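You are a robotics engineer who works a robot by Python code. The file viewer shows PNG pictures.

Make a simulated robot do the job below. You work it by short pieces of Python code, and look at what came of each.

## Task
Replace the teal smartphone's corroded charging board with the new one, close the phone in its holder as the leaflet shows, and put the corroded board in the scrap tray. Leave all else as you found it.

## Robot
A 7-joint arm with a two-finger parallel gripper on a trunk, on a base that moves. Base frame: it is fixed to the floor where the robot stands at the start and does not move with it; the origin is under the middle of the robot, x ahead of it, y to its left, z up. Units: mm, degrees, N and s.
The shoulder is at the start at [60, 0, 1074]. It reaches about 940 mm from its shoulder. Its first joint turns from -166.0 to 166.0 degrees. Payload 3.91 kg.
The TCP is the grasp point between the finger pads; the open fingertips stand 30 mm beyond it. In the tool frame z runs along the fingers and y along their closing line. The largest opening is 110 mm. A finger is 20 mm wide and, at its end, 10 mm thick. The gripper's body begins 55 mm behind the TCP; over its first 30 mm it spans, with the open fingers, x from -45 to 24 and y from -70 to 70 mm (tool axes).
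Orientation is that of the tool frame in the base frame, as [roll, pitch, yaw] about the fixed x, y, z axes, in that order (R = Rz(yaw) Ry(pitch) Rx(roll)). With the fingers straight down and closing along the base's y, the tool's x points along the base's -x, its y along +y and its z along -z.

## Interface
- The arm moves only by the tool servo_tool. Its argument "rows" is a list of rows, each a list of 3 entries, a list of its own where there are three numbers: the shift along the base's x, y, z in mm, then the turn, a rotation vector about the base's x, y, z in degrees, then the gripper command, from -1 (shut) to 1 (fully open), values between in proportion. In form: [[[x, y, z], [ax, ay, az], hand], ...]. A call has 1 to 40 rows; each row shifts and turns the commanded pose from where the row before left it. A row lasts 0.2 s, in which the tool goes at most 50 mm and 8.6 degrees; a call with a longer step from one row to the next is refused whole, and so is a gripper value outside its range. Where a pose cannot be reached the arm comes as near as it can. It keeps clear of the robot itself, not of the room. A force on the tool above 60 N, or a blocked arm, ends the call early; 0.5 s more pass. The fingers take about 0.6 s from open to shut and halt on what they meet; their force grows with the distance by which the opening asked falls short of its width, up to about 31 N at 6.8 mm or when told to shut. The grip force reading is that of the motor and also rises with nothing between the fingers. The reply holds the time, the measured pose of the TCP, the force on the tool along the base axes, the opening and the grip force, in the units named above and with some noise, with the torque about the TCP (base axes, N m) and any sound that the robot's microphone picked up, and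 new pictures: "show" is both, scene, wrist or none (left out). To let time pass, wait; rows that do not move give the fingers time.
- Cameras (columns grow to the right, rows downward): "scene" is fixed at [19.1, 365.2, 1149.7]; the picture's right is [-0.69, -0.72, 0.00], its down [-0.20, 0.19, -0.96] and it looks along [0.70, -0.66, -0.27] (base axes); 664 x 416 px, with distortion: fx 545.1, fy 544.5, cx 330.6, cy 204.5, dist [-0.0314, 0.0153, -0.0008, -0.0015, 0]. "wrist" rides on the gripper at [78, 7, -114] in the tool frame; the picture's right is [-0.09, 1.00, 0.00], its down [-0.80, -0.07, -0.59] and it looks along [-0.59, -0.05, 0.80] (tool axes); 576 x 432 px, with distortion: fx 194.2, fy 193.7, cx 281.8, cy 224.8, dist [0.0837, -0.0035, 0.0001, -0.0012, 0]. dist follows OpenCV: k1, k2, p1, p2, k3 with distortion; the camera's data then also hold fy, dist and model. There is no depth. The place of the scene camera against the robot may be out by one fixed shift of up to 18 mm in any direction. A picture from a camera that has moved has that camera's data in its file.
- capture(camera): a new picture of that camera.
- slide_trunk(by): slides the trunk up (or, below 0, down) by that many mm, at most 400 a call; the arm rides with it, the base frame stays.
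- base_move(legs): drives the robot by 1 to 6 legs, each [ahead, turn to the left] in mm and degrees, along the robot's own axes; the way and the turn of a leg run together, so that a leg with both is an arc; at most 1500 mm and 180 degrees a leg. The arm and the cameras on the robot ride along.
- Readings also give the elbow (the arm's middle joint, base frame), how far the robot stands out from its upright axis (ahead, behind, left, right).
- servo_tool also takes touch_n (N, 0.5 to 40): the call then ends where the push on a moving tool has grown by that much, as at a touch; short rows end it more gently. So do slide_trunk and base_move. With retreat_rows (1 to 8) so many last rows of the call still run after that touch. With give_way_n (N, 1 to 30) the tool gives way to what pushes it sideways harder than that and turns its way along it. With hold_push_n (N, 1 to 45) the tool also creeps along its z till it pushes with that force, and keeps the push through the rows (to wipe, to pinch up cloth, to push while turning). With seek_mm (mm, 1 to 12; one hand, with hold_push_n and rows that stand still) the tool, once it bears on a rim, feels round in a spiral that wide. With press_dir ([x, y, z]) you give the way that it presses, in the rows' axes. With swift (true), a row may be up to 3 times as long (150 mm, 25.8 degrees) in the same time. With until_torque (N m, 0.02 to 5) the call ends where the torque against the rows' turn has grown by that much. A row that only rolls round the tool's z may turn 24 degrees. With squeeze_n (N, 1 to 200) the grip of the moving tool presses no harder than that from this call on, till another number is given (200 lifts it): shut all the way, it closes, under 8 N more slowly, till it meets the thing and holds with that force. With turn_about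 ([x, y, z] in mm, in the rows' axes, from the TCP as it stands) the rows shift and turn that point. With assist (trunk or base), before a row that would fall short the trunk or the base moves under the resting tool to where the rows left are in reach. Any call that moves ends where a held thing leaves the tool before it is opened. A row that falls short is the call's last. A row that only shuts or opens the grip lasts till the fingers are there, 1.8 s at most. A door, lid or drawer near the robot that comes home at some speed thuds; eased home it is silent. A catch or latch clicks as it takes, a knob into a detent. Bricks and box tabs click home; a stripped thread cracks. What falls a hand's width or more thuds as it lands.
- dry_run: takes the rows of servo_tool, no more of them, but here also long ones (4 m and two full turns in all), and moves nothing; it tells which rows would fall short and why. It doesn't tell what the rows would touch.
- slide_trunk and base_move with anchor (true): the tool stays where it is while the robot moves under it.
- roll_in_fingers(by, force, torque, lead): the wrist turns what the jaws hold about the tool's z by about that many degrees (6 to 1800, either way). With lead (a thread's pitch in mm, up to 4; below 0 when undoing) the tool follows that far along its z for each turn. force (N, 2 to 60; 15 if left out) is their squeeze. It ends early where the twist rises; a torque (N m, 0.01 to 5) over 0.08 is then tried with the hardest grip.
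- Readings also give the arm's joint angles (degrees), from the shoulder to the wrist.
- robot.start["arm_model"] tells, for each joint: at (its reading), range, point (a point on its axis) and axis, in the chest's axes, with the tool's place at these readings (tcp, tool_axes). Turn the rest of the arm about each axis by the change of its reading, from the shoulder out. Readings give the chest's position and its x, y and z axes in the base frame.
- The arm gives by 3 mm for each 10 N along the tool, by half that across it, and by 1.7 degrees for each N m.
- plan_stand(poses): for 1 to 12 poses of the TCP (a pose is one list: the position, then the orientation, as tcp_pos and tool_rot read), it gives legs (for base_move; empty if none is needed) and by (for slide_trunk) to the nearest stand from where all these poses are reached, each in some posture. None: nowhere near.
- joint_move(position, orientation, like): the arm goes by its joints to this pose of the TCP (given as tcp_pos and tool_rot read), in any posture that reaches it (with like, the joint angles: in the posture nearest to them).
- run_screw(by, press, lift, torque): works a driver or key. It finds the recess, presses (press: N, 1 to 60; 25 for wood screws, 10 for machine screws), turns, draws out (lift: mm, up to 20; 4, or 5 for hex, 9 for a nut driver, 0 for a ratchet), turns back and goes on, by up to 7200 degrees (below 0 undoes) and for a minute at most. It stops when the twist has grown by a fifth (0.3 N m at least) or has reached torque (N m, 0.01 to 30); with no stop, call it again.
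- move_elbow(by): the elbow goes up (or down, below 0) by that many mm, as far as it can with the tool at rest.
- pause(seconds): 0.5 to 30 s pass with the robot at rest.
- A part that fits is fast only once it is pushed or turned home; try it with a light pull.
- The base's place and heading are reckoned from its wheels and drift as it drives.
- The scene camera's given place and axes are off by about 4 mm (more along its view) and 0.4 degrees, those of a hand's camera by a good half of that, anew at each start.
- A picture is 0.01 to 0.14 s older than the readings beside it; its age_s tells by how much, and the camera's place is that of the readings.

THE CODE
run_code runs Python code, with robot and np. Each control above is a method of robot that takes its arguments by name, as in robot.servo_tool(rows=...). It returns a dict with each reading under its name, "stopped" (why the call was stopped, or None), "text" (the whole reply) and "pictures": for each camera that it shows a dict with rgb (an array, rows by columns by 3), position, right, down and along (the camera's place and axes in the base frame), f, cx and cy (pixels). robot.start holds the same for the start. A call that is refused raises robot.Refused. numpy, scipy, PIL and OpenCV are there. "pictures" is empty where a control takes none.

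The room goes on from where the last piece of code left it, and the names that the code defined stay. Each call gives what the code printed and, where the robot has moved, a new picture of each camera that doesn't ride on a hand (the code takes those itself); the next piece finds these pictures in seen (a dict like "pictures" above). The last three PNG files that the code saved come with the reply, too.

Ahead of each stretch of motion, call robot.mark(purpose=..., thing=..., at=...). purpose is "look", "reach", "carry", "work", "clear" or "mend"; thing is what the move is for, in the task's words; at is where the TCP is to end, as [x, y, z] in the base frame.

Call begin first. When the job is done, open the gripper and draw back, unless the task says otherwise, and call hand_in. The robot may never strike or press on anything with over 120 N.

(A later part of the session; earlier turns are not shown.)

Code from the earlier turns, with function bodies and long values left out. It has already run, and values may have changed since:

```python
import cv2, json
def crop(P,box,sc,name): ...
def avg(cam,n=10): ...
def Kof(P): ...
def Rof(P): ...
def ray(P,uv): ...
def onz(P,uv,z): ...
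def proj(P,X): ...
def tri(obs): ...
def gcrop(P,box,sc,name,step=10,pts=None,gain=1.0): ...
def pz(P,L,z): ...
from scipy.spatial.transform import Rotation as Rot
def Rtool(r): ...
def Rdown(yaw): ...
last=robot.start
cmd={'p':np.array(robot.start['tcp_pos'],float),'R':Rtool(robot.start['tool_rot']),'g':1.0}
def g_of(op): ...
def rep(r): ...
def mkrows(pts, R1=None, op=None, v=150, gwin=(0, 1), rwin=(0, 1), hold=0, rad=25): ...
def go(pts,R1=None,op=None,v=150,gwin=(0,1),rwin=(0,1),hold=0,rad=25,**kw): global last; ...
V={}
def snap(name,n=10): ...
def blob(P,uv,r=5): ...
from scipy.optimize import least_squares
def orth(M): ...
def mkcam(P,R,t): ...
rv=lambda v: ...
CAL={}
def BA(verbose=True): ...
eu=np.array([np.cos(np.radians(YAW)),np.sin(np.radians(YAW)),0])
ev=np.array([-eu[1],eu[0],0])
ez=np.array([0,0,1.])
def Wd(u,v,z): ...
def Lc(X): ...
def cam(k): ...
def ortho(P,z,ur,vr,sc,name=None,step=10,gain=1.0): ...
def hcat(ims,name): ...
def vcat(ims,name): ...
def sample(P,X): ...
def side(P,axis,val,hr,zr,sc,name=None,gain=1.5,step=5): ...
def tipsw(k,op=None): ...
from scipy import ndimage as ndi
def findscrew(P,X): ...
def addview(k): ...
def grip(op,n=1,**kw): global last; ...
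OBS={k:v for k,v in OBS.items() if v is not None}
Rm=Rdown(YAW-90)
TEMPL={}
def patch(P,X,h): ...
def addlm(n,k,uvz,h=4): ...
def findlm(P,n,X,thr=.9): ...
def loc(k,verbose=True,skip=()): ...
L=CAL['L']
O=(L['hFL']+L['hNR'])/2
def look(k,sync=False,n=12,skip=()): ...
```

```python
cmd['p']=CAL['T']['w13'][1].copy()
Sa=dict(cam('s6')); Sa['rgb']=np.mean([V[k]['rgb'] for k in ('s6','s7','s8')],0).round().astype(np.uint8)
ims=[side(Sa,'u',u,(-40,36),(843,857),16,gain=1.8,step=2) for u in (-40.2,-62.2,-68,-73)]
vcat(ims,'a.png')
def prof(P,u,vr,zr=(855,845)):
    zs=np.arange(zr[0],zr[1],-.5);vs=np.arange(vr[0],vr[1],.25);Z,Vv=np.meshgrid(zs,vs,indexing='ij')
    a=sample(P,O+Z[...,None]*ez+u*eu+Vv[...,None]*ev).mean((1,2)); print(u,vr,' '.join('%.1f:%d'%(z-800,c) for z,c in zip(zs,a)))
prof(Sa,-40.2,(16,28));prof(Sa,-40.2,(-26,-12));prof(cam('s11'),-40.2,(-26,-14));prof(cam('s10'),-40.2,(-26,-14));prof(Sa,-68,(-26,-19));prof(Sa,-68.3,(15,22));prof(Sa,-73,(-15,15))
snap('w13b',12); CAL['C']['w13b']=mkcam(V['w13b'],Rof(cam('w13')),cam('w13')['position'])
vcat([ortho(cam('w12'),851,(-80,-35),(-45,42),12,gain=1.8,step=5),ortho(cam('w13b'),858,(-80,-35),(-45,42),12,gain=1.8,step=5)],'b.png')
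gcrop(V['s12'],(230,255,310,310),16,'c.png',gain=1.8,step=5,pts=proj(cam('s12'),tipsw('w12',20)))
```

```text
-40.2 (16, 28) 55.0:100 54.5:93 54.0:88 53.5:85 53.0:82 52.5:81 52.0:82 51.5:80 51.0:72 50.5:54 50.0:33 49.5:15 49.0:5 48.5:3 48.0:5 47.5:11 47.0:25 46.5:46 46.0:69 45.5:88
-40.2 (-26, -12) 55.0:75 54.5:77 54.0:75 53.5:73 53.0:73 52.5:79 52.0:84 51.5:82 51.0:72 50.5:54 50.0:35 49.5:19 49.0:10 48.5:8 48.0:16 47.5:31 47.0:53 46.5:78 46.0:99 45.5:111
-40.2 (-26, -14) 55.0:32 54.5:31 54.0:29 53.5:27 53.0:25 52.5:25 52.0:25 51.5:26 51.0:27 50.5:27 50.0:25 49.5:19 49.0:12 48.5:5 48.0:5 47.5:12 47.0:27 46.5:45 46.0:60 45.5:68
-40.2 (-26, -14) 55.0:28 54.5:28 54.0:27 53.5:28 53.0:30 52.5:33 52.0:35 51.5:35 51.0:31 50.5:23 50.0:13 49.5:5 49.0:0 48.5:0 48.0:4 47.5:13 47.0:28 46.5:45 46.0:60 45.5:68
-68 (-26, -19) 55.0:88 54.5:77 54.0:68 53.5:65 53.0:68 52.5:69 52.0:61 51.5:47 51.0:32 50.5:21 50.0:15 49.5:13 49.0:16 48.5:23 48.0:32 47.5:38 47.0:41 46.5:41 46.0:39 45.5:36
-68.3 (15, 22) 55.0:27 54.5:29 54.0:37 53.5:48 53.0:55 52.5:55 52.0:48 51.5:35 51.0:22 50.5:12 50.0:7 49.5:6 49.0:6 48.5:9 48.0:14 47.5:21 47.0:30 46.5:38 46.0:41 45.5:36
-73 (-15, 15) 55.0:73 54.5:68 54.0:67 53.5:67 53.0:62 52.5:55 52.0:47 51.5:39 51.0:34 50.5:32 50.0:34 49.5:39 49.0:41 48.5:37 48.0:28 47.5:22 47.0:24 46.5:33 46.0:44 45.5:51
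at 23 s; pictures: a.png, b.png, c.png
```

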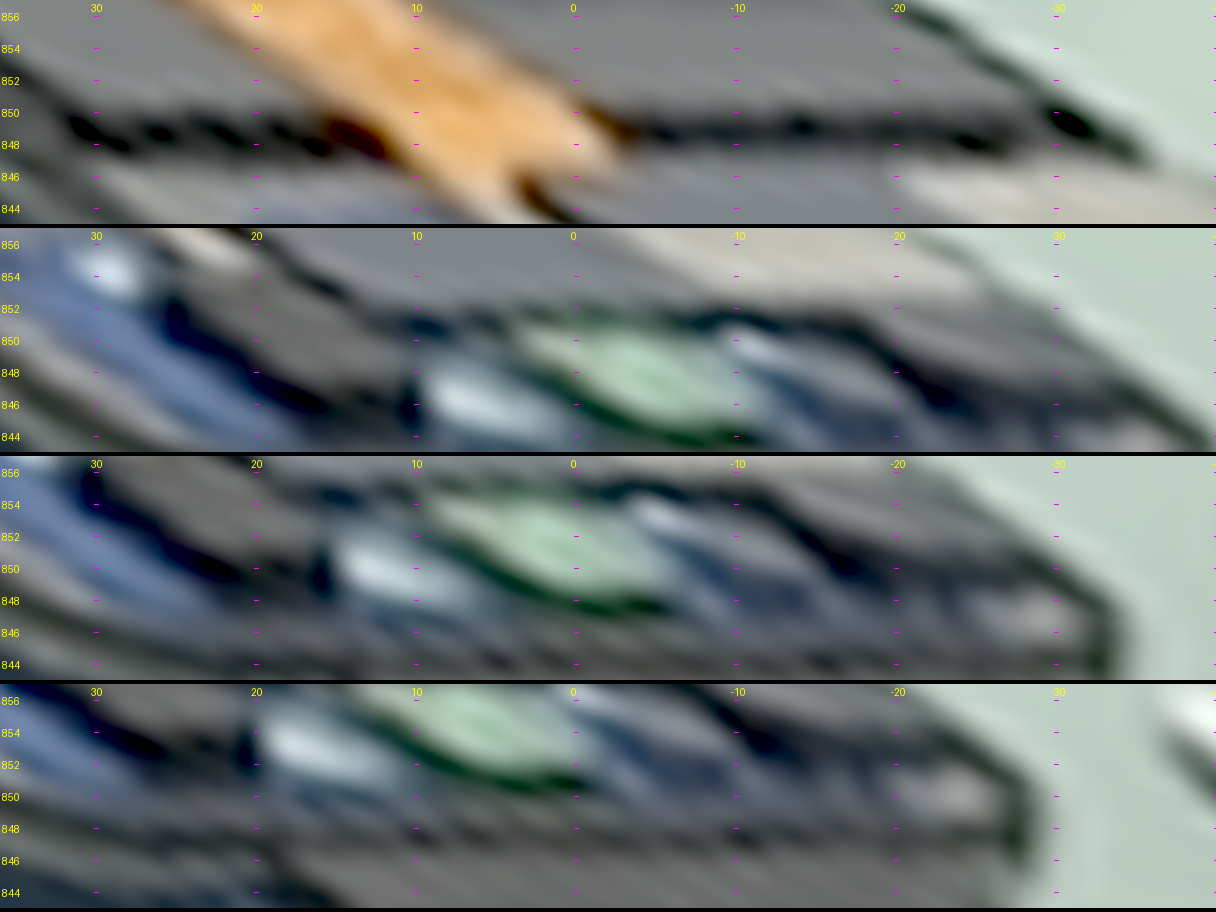

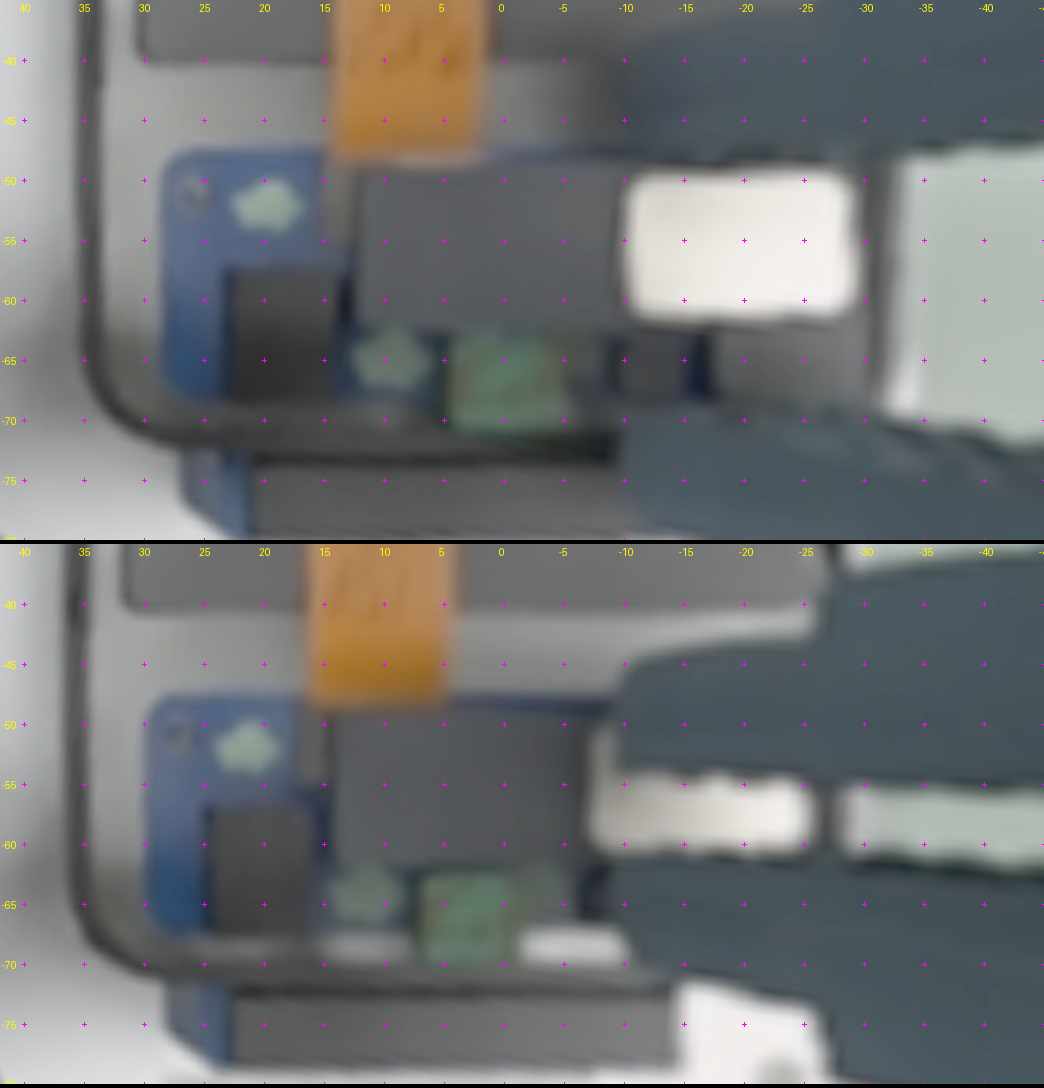

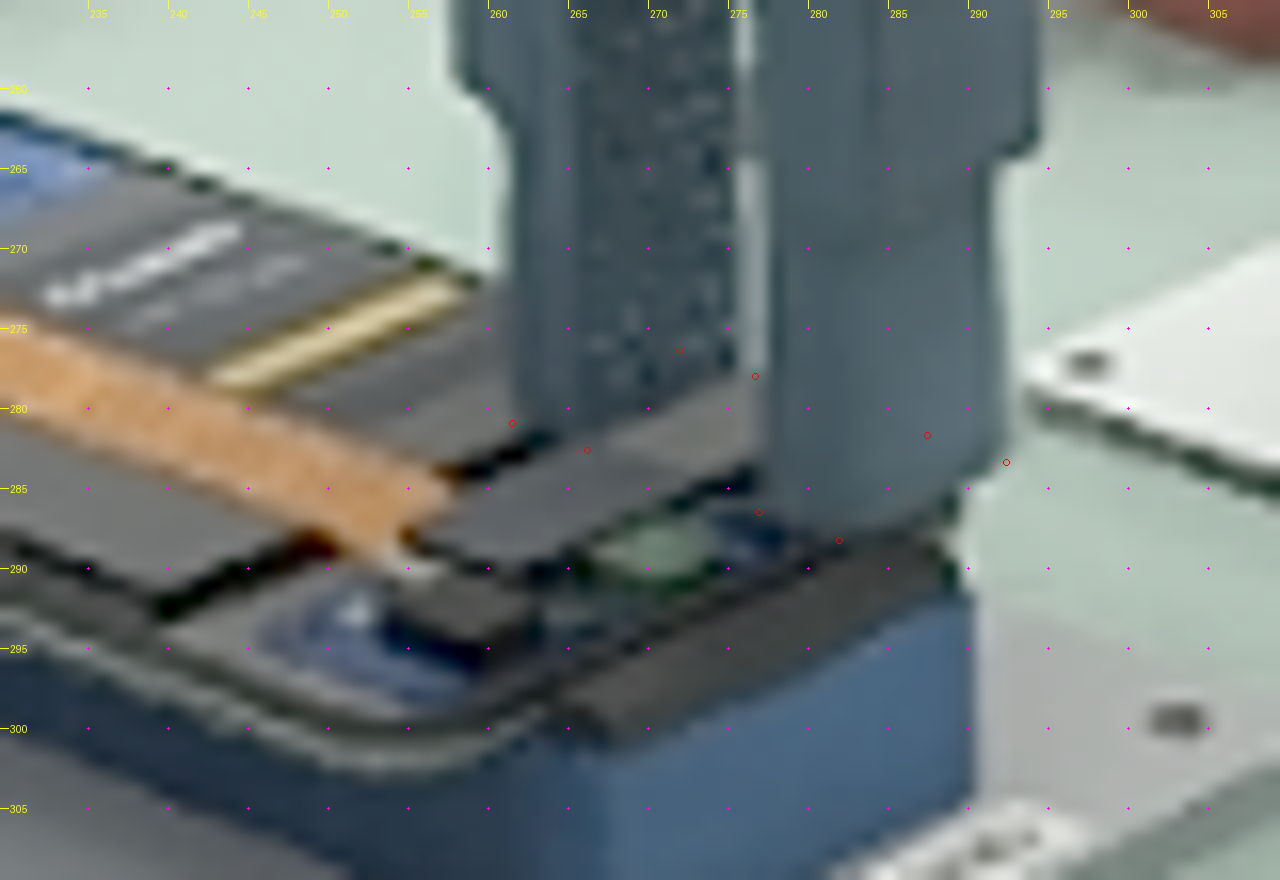

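```python
def tcp_for(tip,R): return np.array(tip)-R.apply([0,0,30])
def lean(R,axis,deg): return Rot.from_rotvec(axis*deg,degrees=True)*R
Rs=lean(Rm,ev,-2.7)
robot.mark(purpose='mend',thing="speaker over the charging board",at=tcp_for(Wd(-58.3,-20.5,849.6),Rs).tolist())
go(tcp_for(Wd(-58.3,-20.5,855),Rs),Rs,op=26,v=6,hold=2,squeeze_n=200)
look(14,sync=True)
```

```text
t 24.4 tcp [552.2, -51.6, 885.3] rot [177.7, 0.2, 97.4] F [0.3, 0.0, 0.5] T [0.02, -0.01, 0.02] open 26.0 gf 0.2 stopped None
   | mean force: [-0.21, 0.13, -0.58]
   | joints allow a turn about the tool's z of: [150.0, -300.0]
   aim [552.13 -51.34 884.97] err [ 0.07 -0.26  0.33] rerr [-0.25  0.37 -0.07]
w14 ['hFL', 'hNL', 'pL1', 'pL2', 'pS1', 'pS2', 'pS3', 'pT', 'pY1', 'pY2'] 
  tcp [-59.63 -20.65 885.15] tip [-58.48 -20.72 855.17] cmd [-59.71 -20.5  884.97] read [-59.67 -20.76 885.3 ] drot [-0.19  0.48 -0.05] cost 6.9
at 24 s; pictures: scene
```

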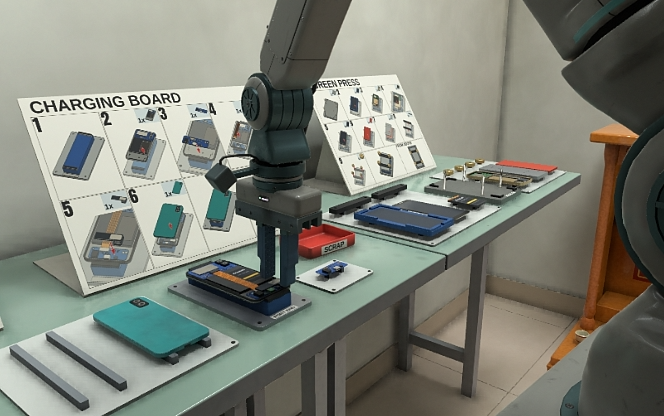

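```python
def sync(k,rot=True):
    R,p=CAL['T']['w%d'%k]; cmd['p']=p.copy()
    if rot: cmd['R']=Rot.from_matrix(R)
sync(14)
go(tcp_for(Wd(-58.3,-20.5,849.0),Rs),Rs,v=6,hold=3)
look(15)
```

```text
t 26.3 tcp [551.0, -51.4, 879.7] rot [177.2, -0.1, 97.5] F [-1.6, 1.2, 3.1] T [0.03, -0.02, 0.01] open 25.6 gf 0.1 stopped None
   | mean force: [-1.87, 0.83, 2.42]
   | joints allow a turn about the tool's z of: [150.0, -300.0]
   aim [552.13 -51.34 878.97] err [-1.13 -0.06  0.73] rerr [ 0.11 -0.09  0.03]
w15 ['hFL', 'hNL', 'pL1', 'pL2', 'pS1', 'pS2', 'pS3', 'pT', 'pY1', 'pY2'] 
  tcp [-59.66 -20.43 879.99] tip [-58.27 -20.37 850.03] cmd [-59.71 -20.5  878.97] read [-60.84 -20.41 879.7 ] drot [ 0.12  0.06 -0.03] cost 4.5
at 26 s; pictures: scene
```

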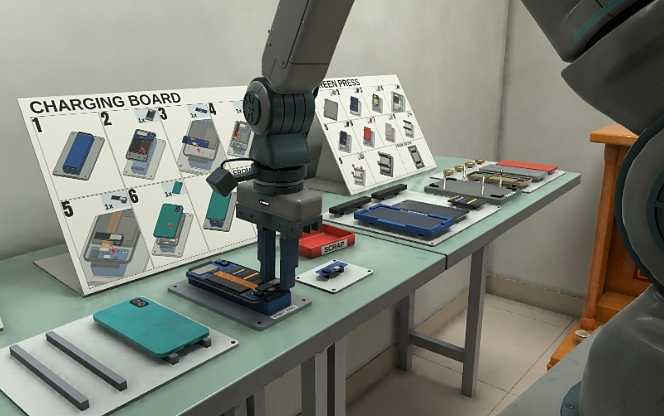

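```python
grip(0,3)
look(16)
```

```text
t 27.3 tcp [550.9, -51.5, 879.6] rot [177.0, 0.1, 97.5] F [-1.6, 0.4, 3.1] T [-0.04, 0.04, 0.01] open 19.2 gf 30.6 stopped None
   | mean force: [-1.51, 0.19, 2.47]
   | joints allow a turn about the tool's z of: [150.0, -300.0]
w16 ['hFL', 'hNL', 'pL1', 'pL2', 'pS1', 'pS2', 'pS3', 'pT', 'pY1', 'pY2'] 
  tcp [-59.72 -20.46 879.98] tip [-58.22 -20.47 850.02] cmd [-59.71 -20.5  878.97] read [-60.95 -20.5  879.6 ] drot [ 0.01 -0.16 -0.02] cost 5.9
at 27 s; pictures: scene
```

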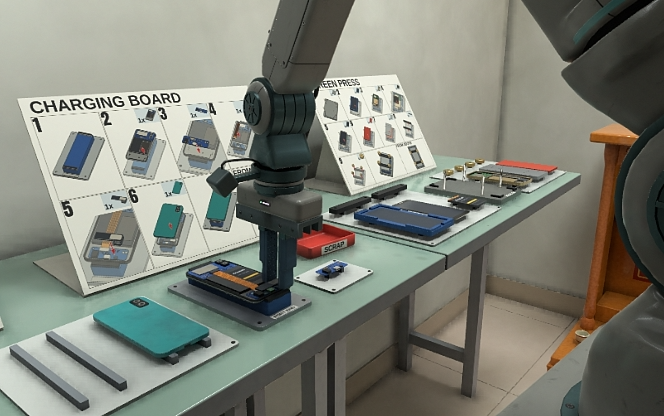

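```python
robot.mark(purpose='work',thing="speaker over the charging board",at=(cmd['p']+13*ez).tolist())
go(cmd['p']+3.5*ez,v=8,hold=2)
look(17)
vcat([ortho(cam(k),852,(-80,-35),(-45,42),12,gain=1.8,step=5) for k in ('w16','w17')],'b.png')
gcrop(V['s17'],(230,255,310,310),16,'c.png',gain=1.8,step=5)
```

```text
t 28.4 tcp [550.9, -51.5, 879.8] rot [177.3, 0.1, 97.5] F [-2.9, 0.7, -5.3] T [-0.04, 0.09, 0.01] open 19.2 gf 30.9 stopped None
   | mean force: [-2.13, 1.39, -4.96]
   | joints allow a turn about the tool's z of: [150.0, -300.0]
   aim [552.13 -51.34 882.47] err [-1.23 -0.16 -2.67] rerr [-0.1  -0.01  0.03]
w17 ['hFL', 'hNL', 'pL1', 'pL2', 'pS1', 'pS2', 'pS3', 'pT', 'pY1', 'pY2'] 
  tcp [-59.76 -20.45 880.1 ] tip [-58.4  -20.47 850.13] cmd [-59.71 -20.5  882.47] read [-60.95 -20.5  879.8 ] drot [-0.06  0.09 -0.03] cost 3.7
at 28 s; pictures: scene, b.png, c.png
```

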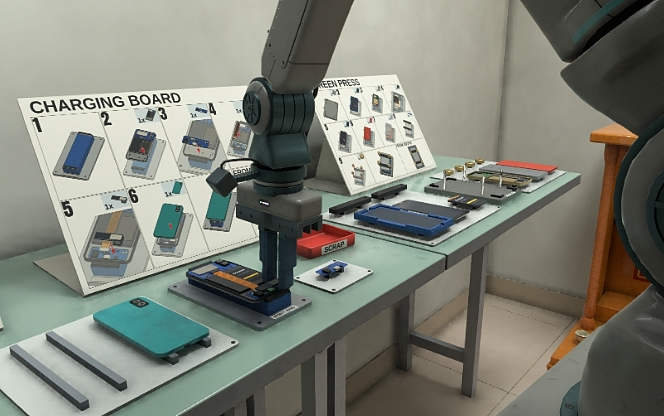

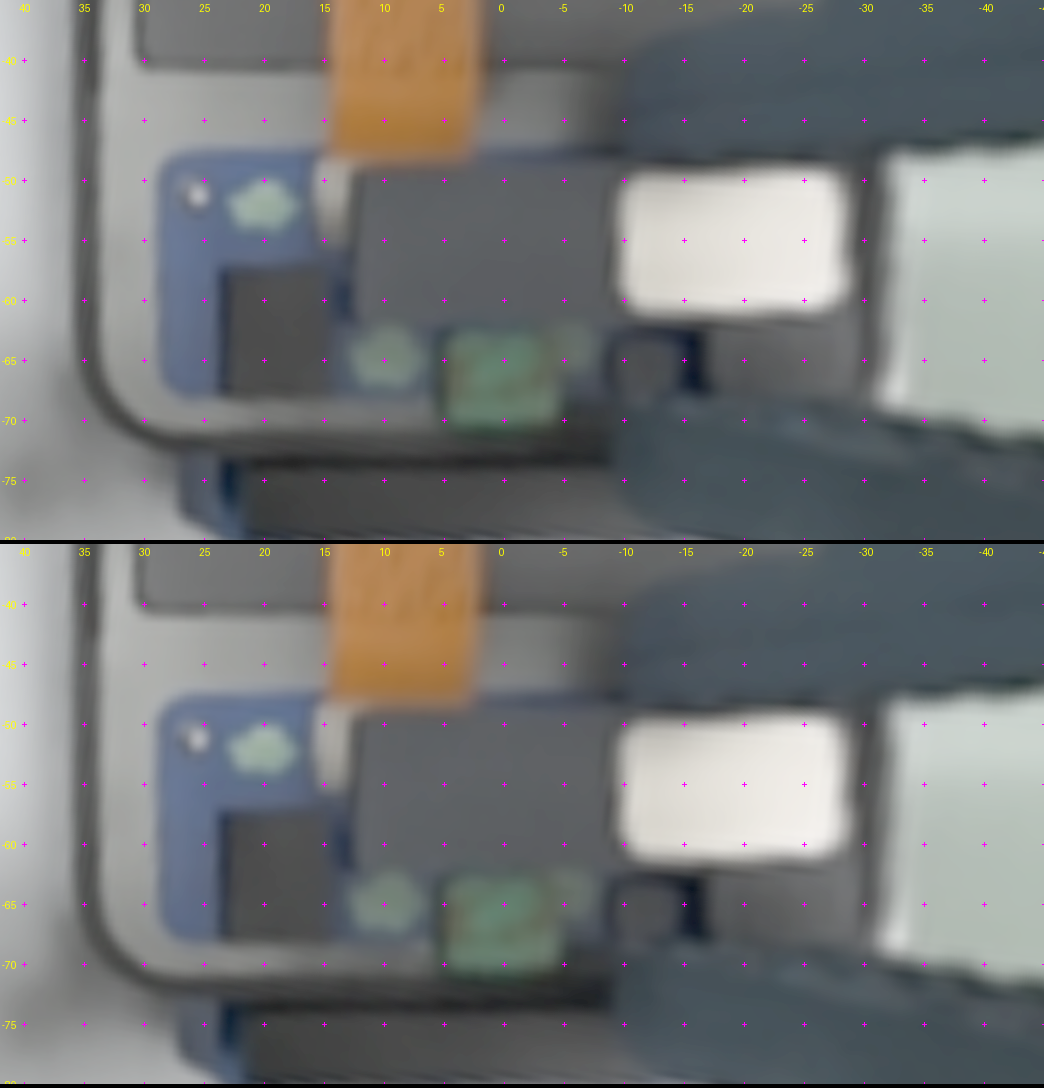

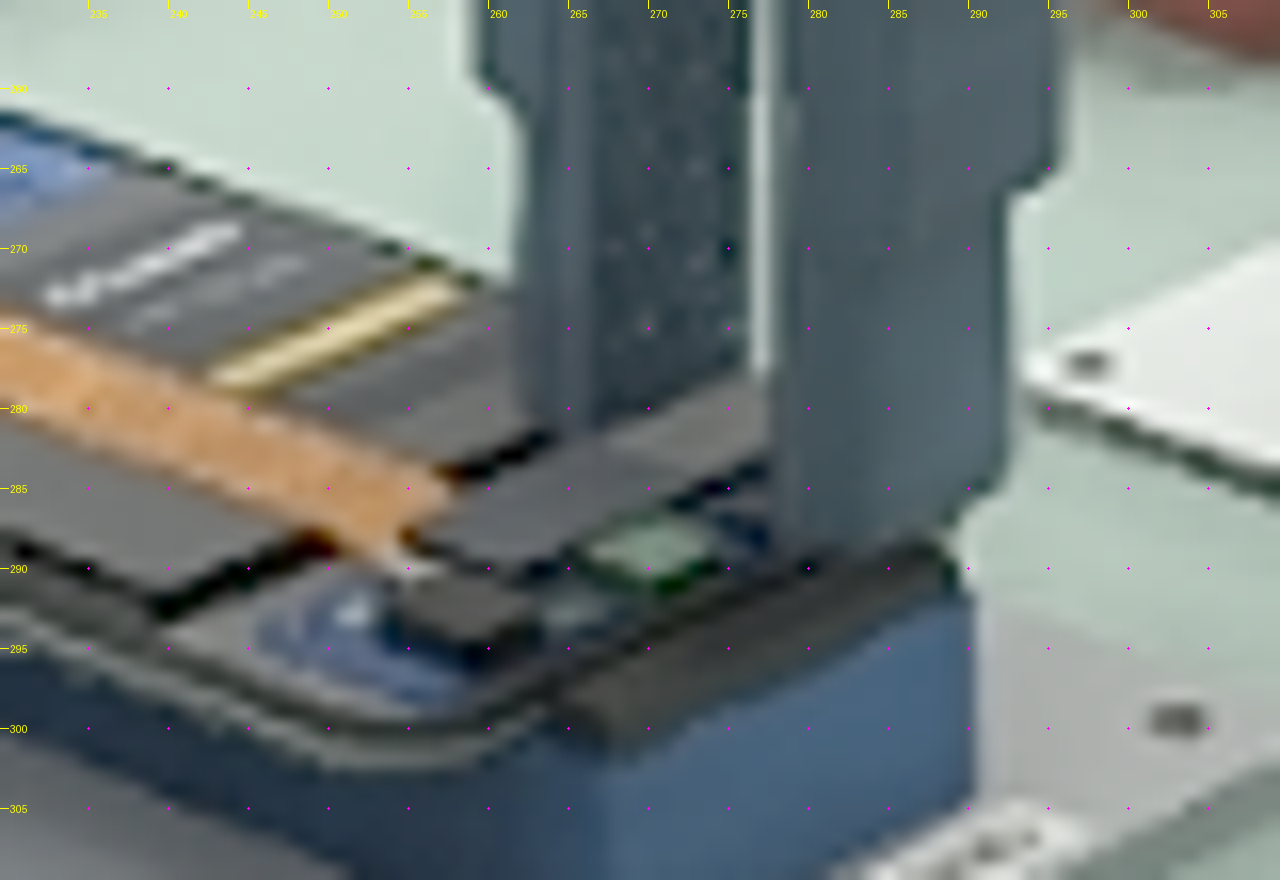

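```python
go(cmd['p']+10*ez,v=10,hold=2)
look(18)
dz=CAL['T']['w18'][1][2]-880
vcat([ortho(cam('w16'),852,(-80,-35),(-45,42),12,gain=1.8,step=5),ortho(cam('w18'),852+dz,(-80,-35),(-45,42),12,gain=1.8,step=5)],'b.png')
gcrop(V['s18'],(230,255,310,310),16,'c.png',gain=1.8,step=5)
```

```text
t 29.9 tcp [552.0, -51.8, 891.7] rot [177.1, 0.1, 97.5] F [0.0, 0.6, -0.9] T [0.02, -0.01, -0.01] open 19.2 gf 31.2 stopped None
   | mean force: [0.29, -0.1, -0.1]
   | joints allow a turn about the tool's z of: [150.0, -300.0]
   | heard: pop
   aim [552.13 -51.34 892.47] err [-0.13 -0.46 -0.77] rerr [-0.07 -0.21  0.03]
w18 ['hFL', 'hNL', 'pL1', 'pL2', 'pS1', 'pS2', 'pS3', 'pT', 'pY1', 'pY2'] 
  tcp [-58.89 -20.91 892.45] tip [-57.42 -20.91 862.49] cmd [-59.71 -20.5  892.47] read [-59.9  -20.94 891.7 ] drot [ 0.02 -0.11 -0.04] cost 7.3
at 30 s; pictures: scene, b.png, c.png
```

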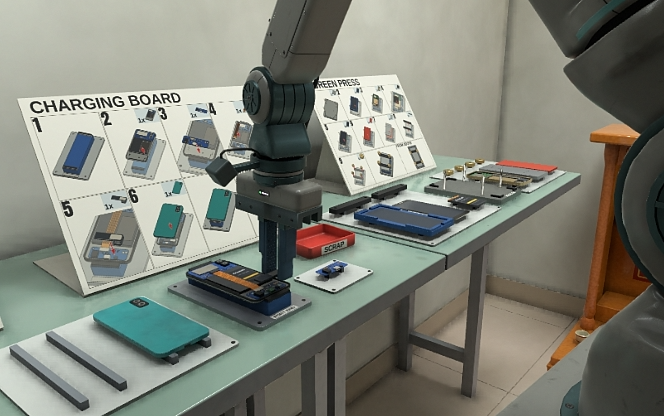

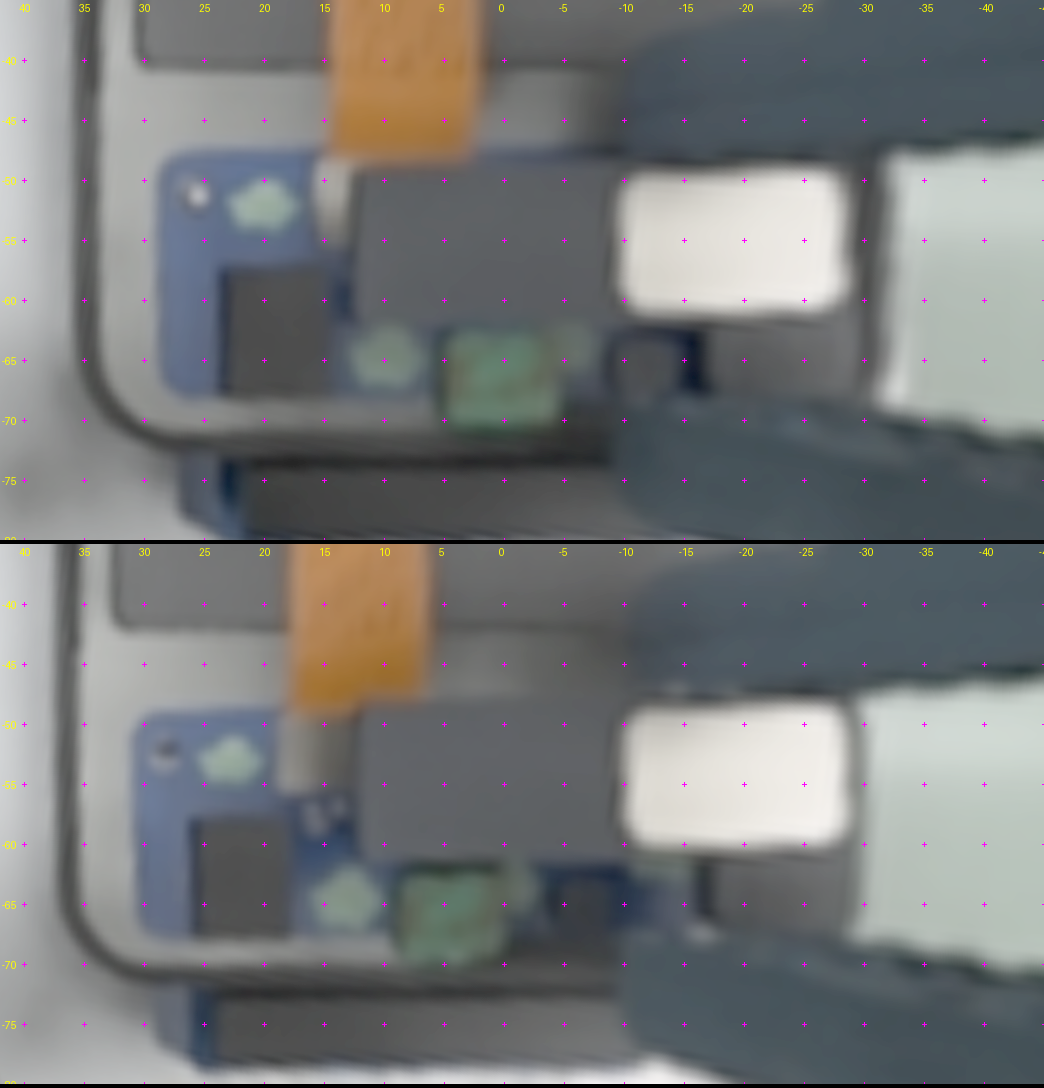

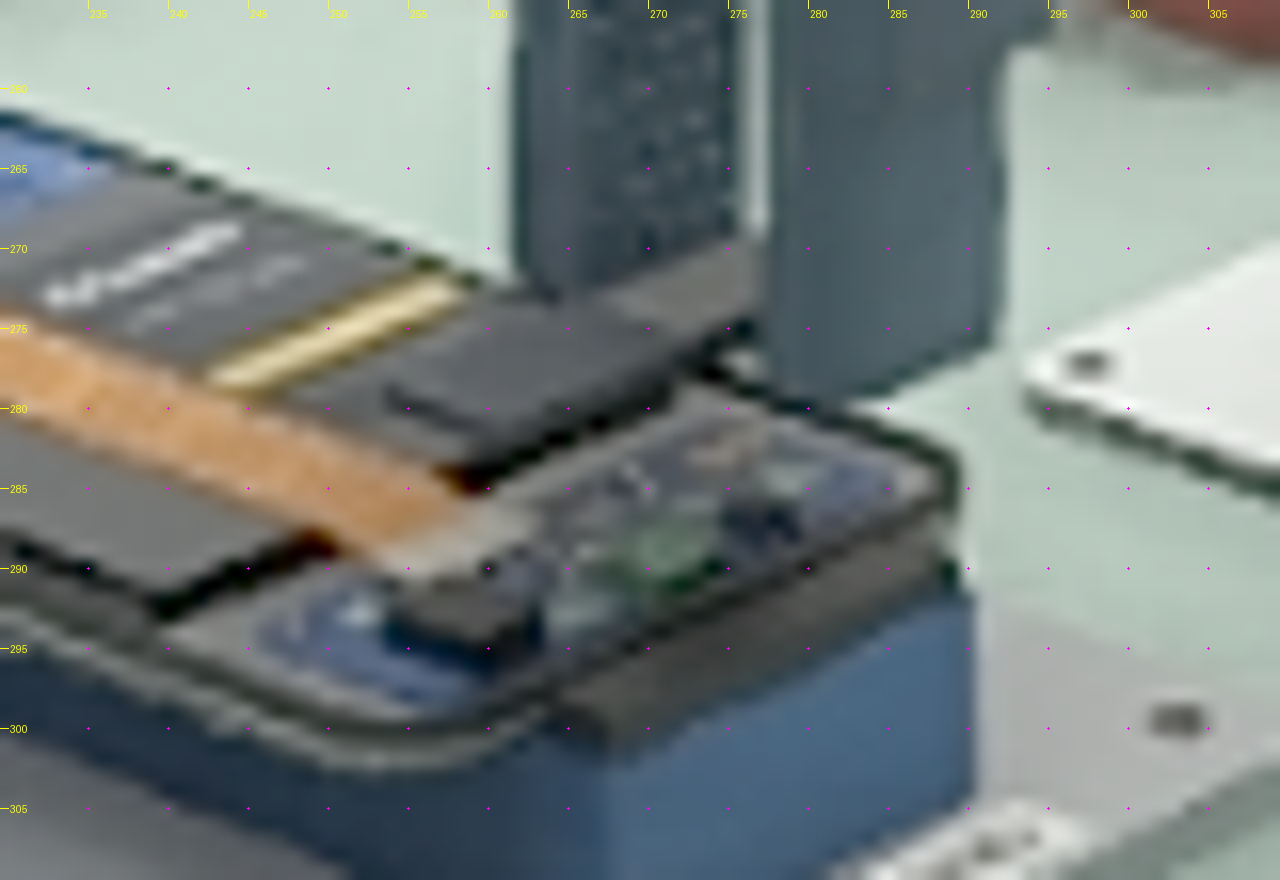

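```python
tsp=Wd(15,-135,823.2)
robot.mark(purpose='carry',thing="speaker over the charging board",at=tcp_for(tsp,Rs).tolist())
go([tcp_for(Wd(-30,-85,866),Rs),tcp_for(Wd(15,-135,852),Rs),tcp_for(tsp+6*ez,Rs)],v=80,hold=1)
look(19)
gcrop(V['w19'],(0,0,576,300),2.4,'a.png',step=50,gain=1.3,pts=proj(cam('w19'),list(CAL['L'].values())))
gcrop(V['s19'],(230,240,310,310),14,'c.png',gain=1.6,step=5)
```

```text
t 32.3 tcp [639.5, -155.2, 859.6] rot [177.1, 0.1, 97.5] F [0.6, 0.5, -0.1] T [-0.02, 0.01, -0.05] open 19.2 gf 30.7 stopped None
   | joints allow a turn about the tool's z of: [140.0, -280.0]
   aim [ 639.69 -155.34  859.17] err [-0.19  0.14  0.43] rerr [-0.07 -0.21  0.03]
w19 ['hNR', 'nFL', 'nNL', 'nNR'] 
  tcp [  13.96 -135.2   859.66] tip [  15.58 -135.17  829.71] cmd [  13.59 -135.    859.17] read [  13.42 -134.83  859.6 ] drot [ 0.09 -0.37  0.05] cost 5.9
at 32 s; pictures: scene, a.png, c.png
```

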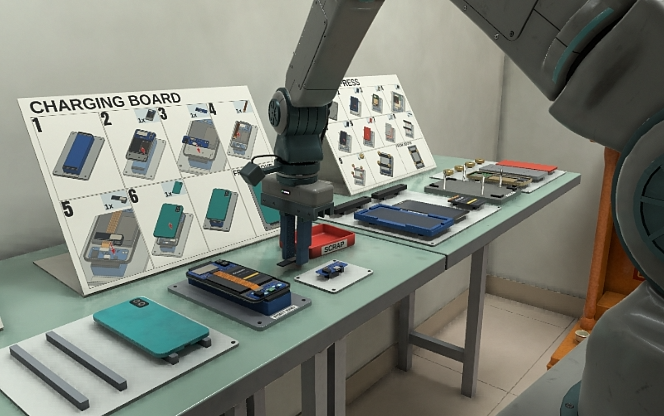

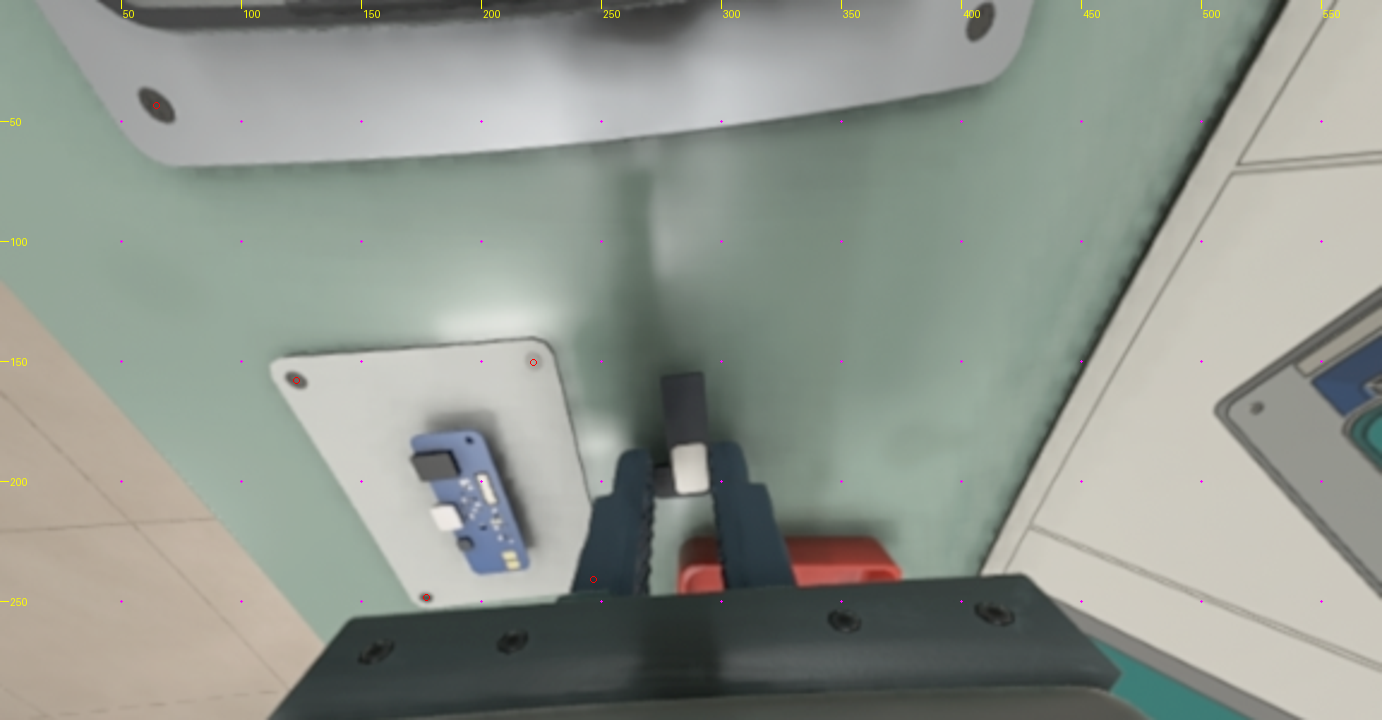

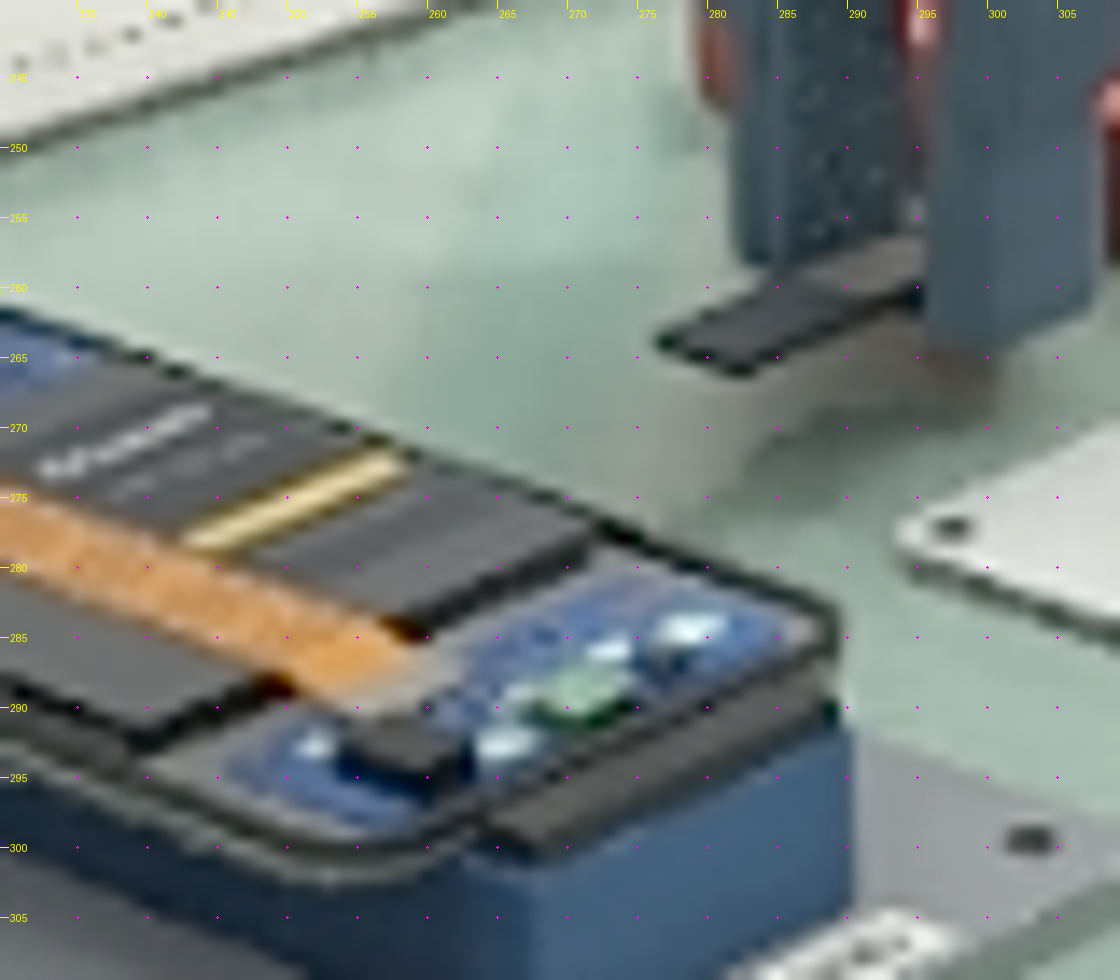

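```python
L=CAL['L']; L['hFR']=L['hFL']+L['hNR']-L['hNL']
loc('w19'); sync(19,rot=False)
go(cmd['p']-7.5*ez,v=6,hold=2,touch_n=2.5)
look(20,sync=True)
gcrop(V['s20'],(260,240,320,290),16,'c.png',gain=1.6,step=5)
```

```text
w19 ['hNR', 'nFL', 'nNL', 'nNR'] 
  tcp [  13.96 -135.2   859.66] tip [  15.58 -135.17  829.71] cmd [  13.59 -135.    859.17] read [  13.42 -134.83  859.6 ] drot [ 0.09 -0.37  0.05] cost 5.9
t 34.3 tcp [638.4, -156.4, 851.2] rot [177.1, 0.1, 97.5] F [0.3, 0.0, -0.1] T [-0.04, 0.0, -0.01] open 19.2 gf 30.9 stopped None
   | mean force: [0.35, 0.23, -0.31]
   | joints allow a turn about the tool's z of: [140.0, -280.0]
   aim [ 640.09 -155.49  852.16] err [-1.69 -0.91 -0.96] rerr [-0.07 -0.21  0.03]
w20 ['hNR', 'nFL', 'nNL'] 
  tcp [  12.74 -135.21  851.73] tip [  14.38 -135.2   821.78] cmd [  13.96 -135.2   852.16] read [  12.17 -135.88  851.2 ] drot [ 0.09 -0.43 -0.06] cost 6.5
at 34 s; pictures: scene, c.png
```

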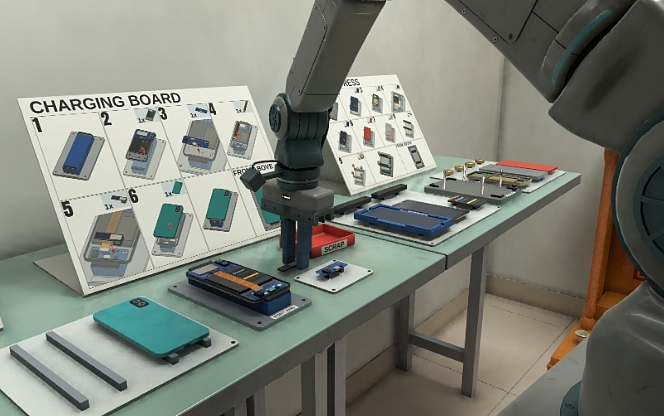

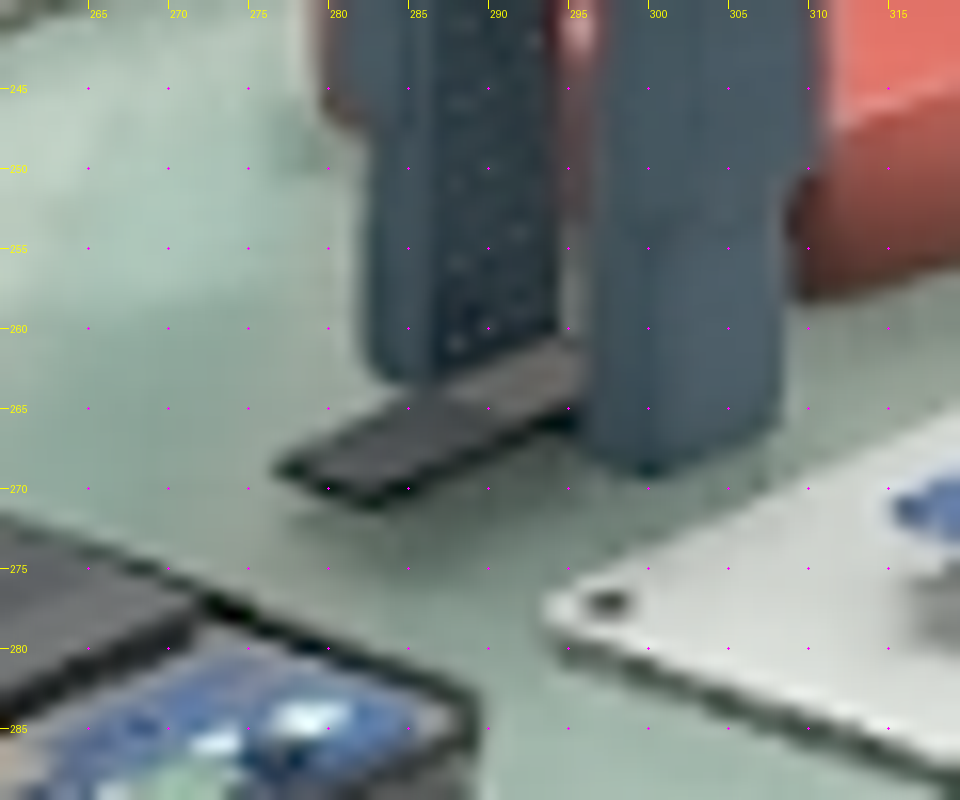

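```python
go(cmd['p']-1.5*ez,v=4,hold=3,touch_n=2.5)
look(21,sync=True)
```

```text
t 35.3 tcp [638.5, -156.5, 851.1] rot [177.1, 0.1, 97.5] F [0.7, 0.6, 0.0] T [0.01, 0.01, -0.02] open 19.2 gf 31.4 stopped stopped in row 2: the force on the tool changed by as much as was asked; the commanded pose now lies on the row's line, as far along as the tool got
   | joints allow a turn about the tool's z of: [140.0, -280.0]
   | stopped in row 2: the force on the tool changed by as much as was asked; the commanded pose now lies on the row's line, as far along as the tool got
   aim [ 638.87 -155.66  850.23] err [-0.37 -0.84  0.87] rerr [-0.07 -0.21  0.03]
w21 ['hNR', 'nFL', 'nNL'] 
  tcp [  12.7  -135.47  851.31] tip [  14.27 -135.43  821.35] cmd [  12.26 -135.99  851.1 ] read [  12.26 -135.99  851.1 ] drot [ 0.12 -0.29 -0.16] cost 5.9
at 35 s; pictures: scene
```

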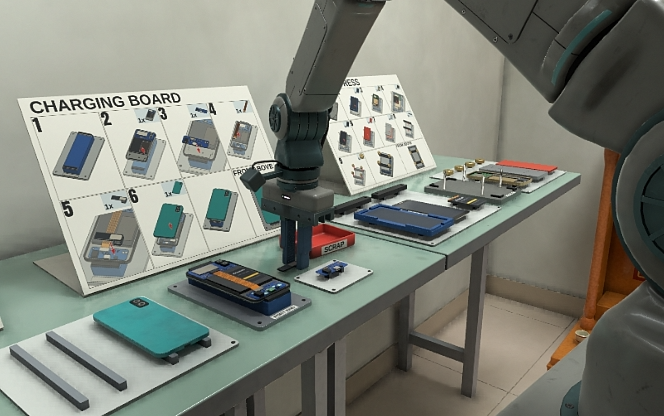

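```python
vcat([ortho(cam(k),850.3,(22,55),(-25,40),13,gain=1.6,step=5) for k in ('w6','w13')]+[ortho(Sa,850.3,(22,55),(-25,40),13,gain=1.6,step=5)],'a.png')
def edges_v(P,z,ur,vr,ch=None):
    us=np.arange(ur[0],ur[1],.25);vs=np.arange(vr[0],vr[1],.1);U,Vv=np.meshgrid(us,vs,indexing='ij')
    a=sample(P,O+z*ez+U[...,None]*eu+Vv[...,None]*ev).astype(float).mean(0)
    g=a.mean(1) if ch is None else a@np.array(ch)
    d=np.gradient(ndi.gaussian_filter1d(g,2))*10
    from scipy.signal import find_peaks
    i,_=find_peaks(np.abs(d),height=4)
    return [(round(float(vs[j]),1),int(d[j])) for j in i]
def edges_u(P,z,ur,vr,ch=None):
    us=np.arange(ur[0],ur[1],.1);vs=np.arange(vr[0],vr[1],.25);U,Vv=np.meshgrid(us,vs,indexing='ij')
    a=sample(P,O+z*ez+U[...,None]*eu+Vv[...,None]*ev).astype(float).mean(1)
    g=a.mean(1) if ch is None else a@np.array(ch)
    d=np.gradient(ndi.gaussian_filter1d(g,2))*10
    from scipy.signal import find_peaks
    i,_=find_peaks(np.abs(d),height=4)
    return [(round(float(us[j]),1),int(d[j])) for j in i]
for k in ('w6','w8','w9','w13','s6'):
    c=Lc(cam(k)['position']); print(k,'slope',((c[1]-7.5)/(c[2]-850.3)).round(2),edges_v(cam(k),850.3,(-36,-24),(-5,20),[1,0,0]),edges_v(cam(k),850.3,(18,28),(-5,20),[1,0,0]),'stripe',edges_v(cam(k),850.3,(-14,-11),(-32,0),[0,1,0]))
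gcrop(V['w6'],(90,220,180,280),15,'b.png',gain=1.8,step=10)
gcrop(Sa,(190,255,245,290),22,'c.png',gain=1.8,step=10)
```

```text
w6 slope 1.03 [(1.2, 71), (13.7, -68)] [(1.3, 57), (14.1, -54)] stripe [(-31.7, -53), (-30.2, 32), (-28.3, 69), (-0.8, -70)]
w8 slope 1.06 [(1.1, 70), (13.7, -74)] [(1.3, 57), (14.0, -57)] stripe [(-31.7, -61), (-30.2, 34), (-28.2, 73), (-0.7, -74)]
w9 slope 0.2 [(1.6, 48), (5.1, 4), (14.3, -48)] [(1.6, 51), (14.3, -46)] stripe [(-31.2, -4), (-29.2, -5), (-22.6, -9), (-13.0, 22), (-0.8, -22)]
w13 slope 0.34 [(1.4, 44), (14.0, -54)] [(1.5, 62), (3.4, 4), (4.5, -7), (6.1, 4), (6.8, -4), (9.3, -8), (10.3, 5), (12.0, -4), (14.1, -63)] stripe [(-30.2, 29), (-28.9, 40), (-28.3, 41), (-0.8, -56)]
s6 slope 1.52 [(0.6, 34), (13.4, -41)] [(0.7, 26), (13.5, -44)] stripe [(-31.6, -41), (-28.3, 59), (-25.1, -9), (-22.6, 8), (-20.8, -5), (-18.9, 8), (-14.9, -6), (-14.5, -6), (-10.4, -8), (-8.4, 7), (-6.3, -8), (-4.4, 9), (-1.8, -45)]
at 35 s; pictures: a.png, b.png, c.png
```

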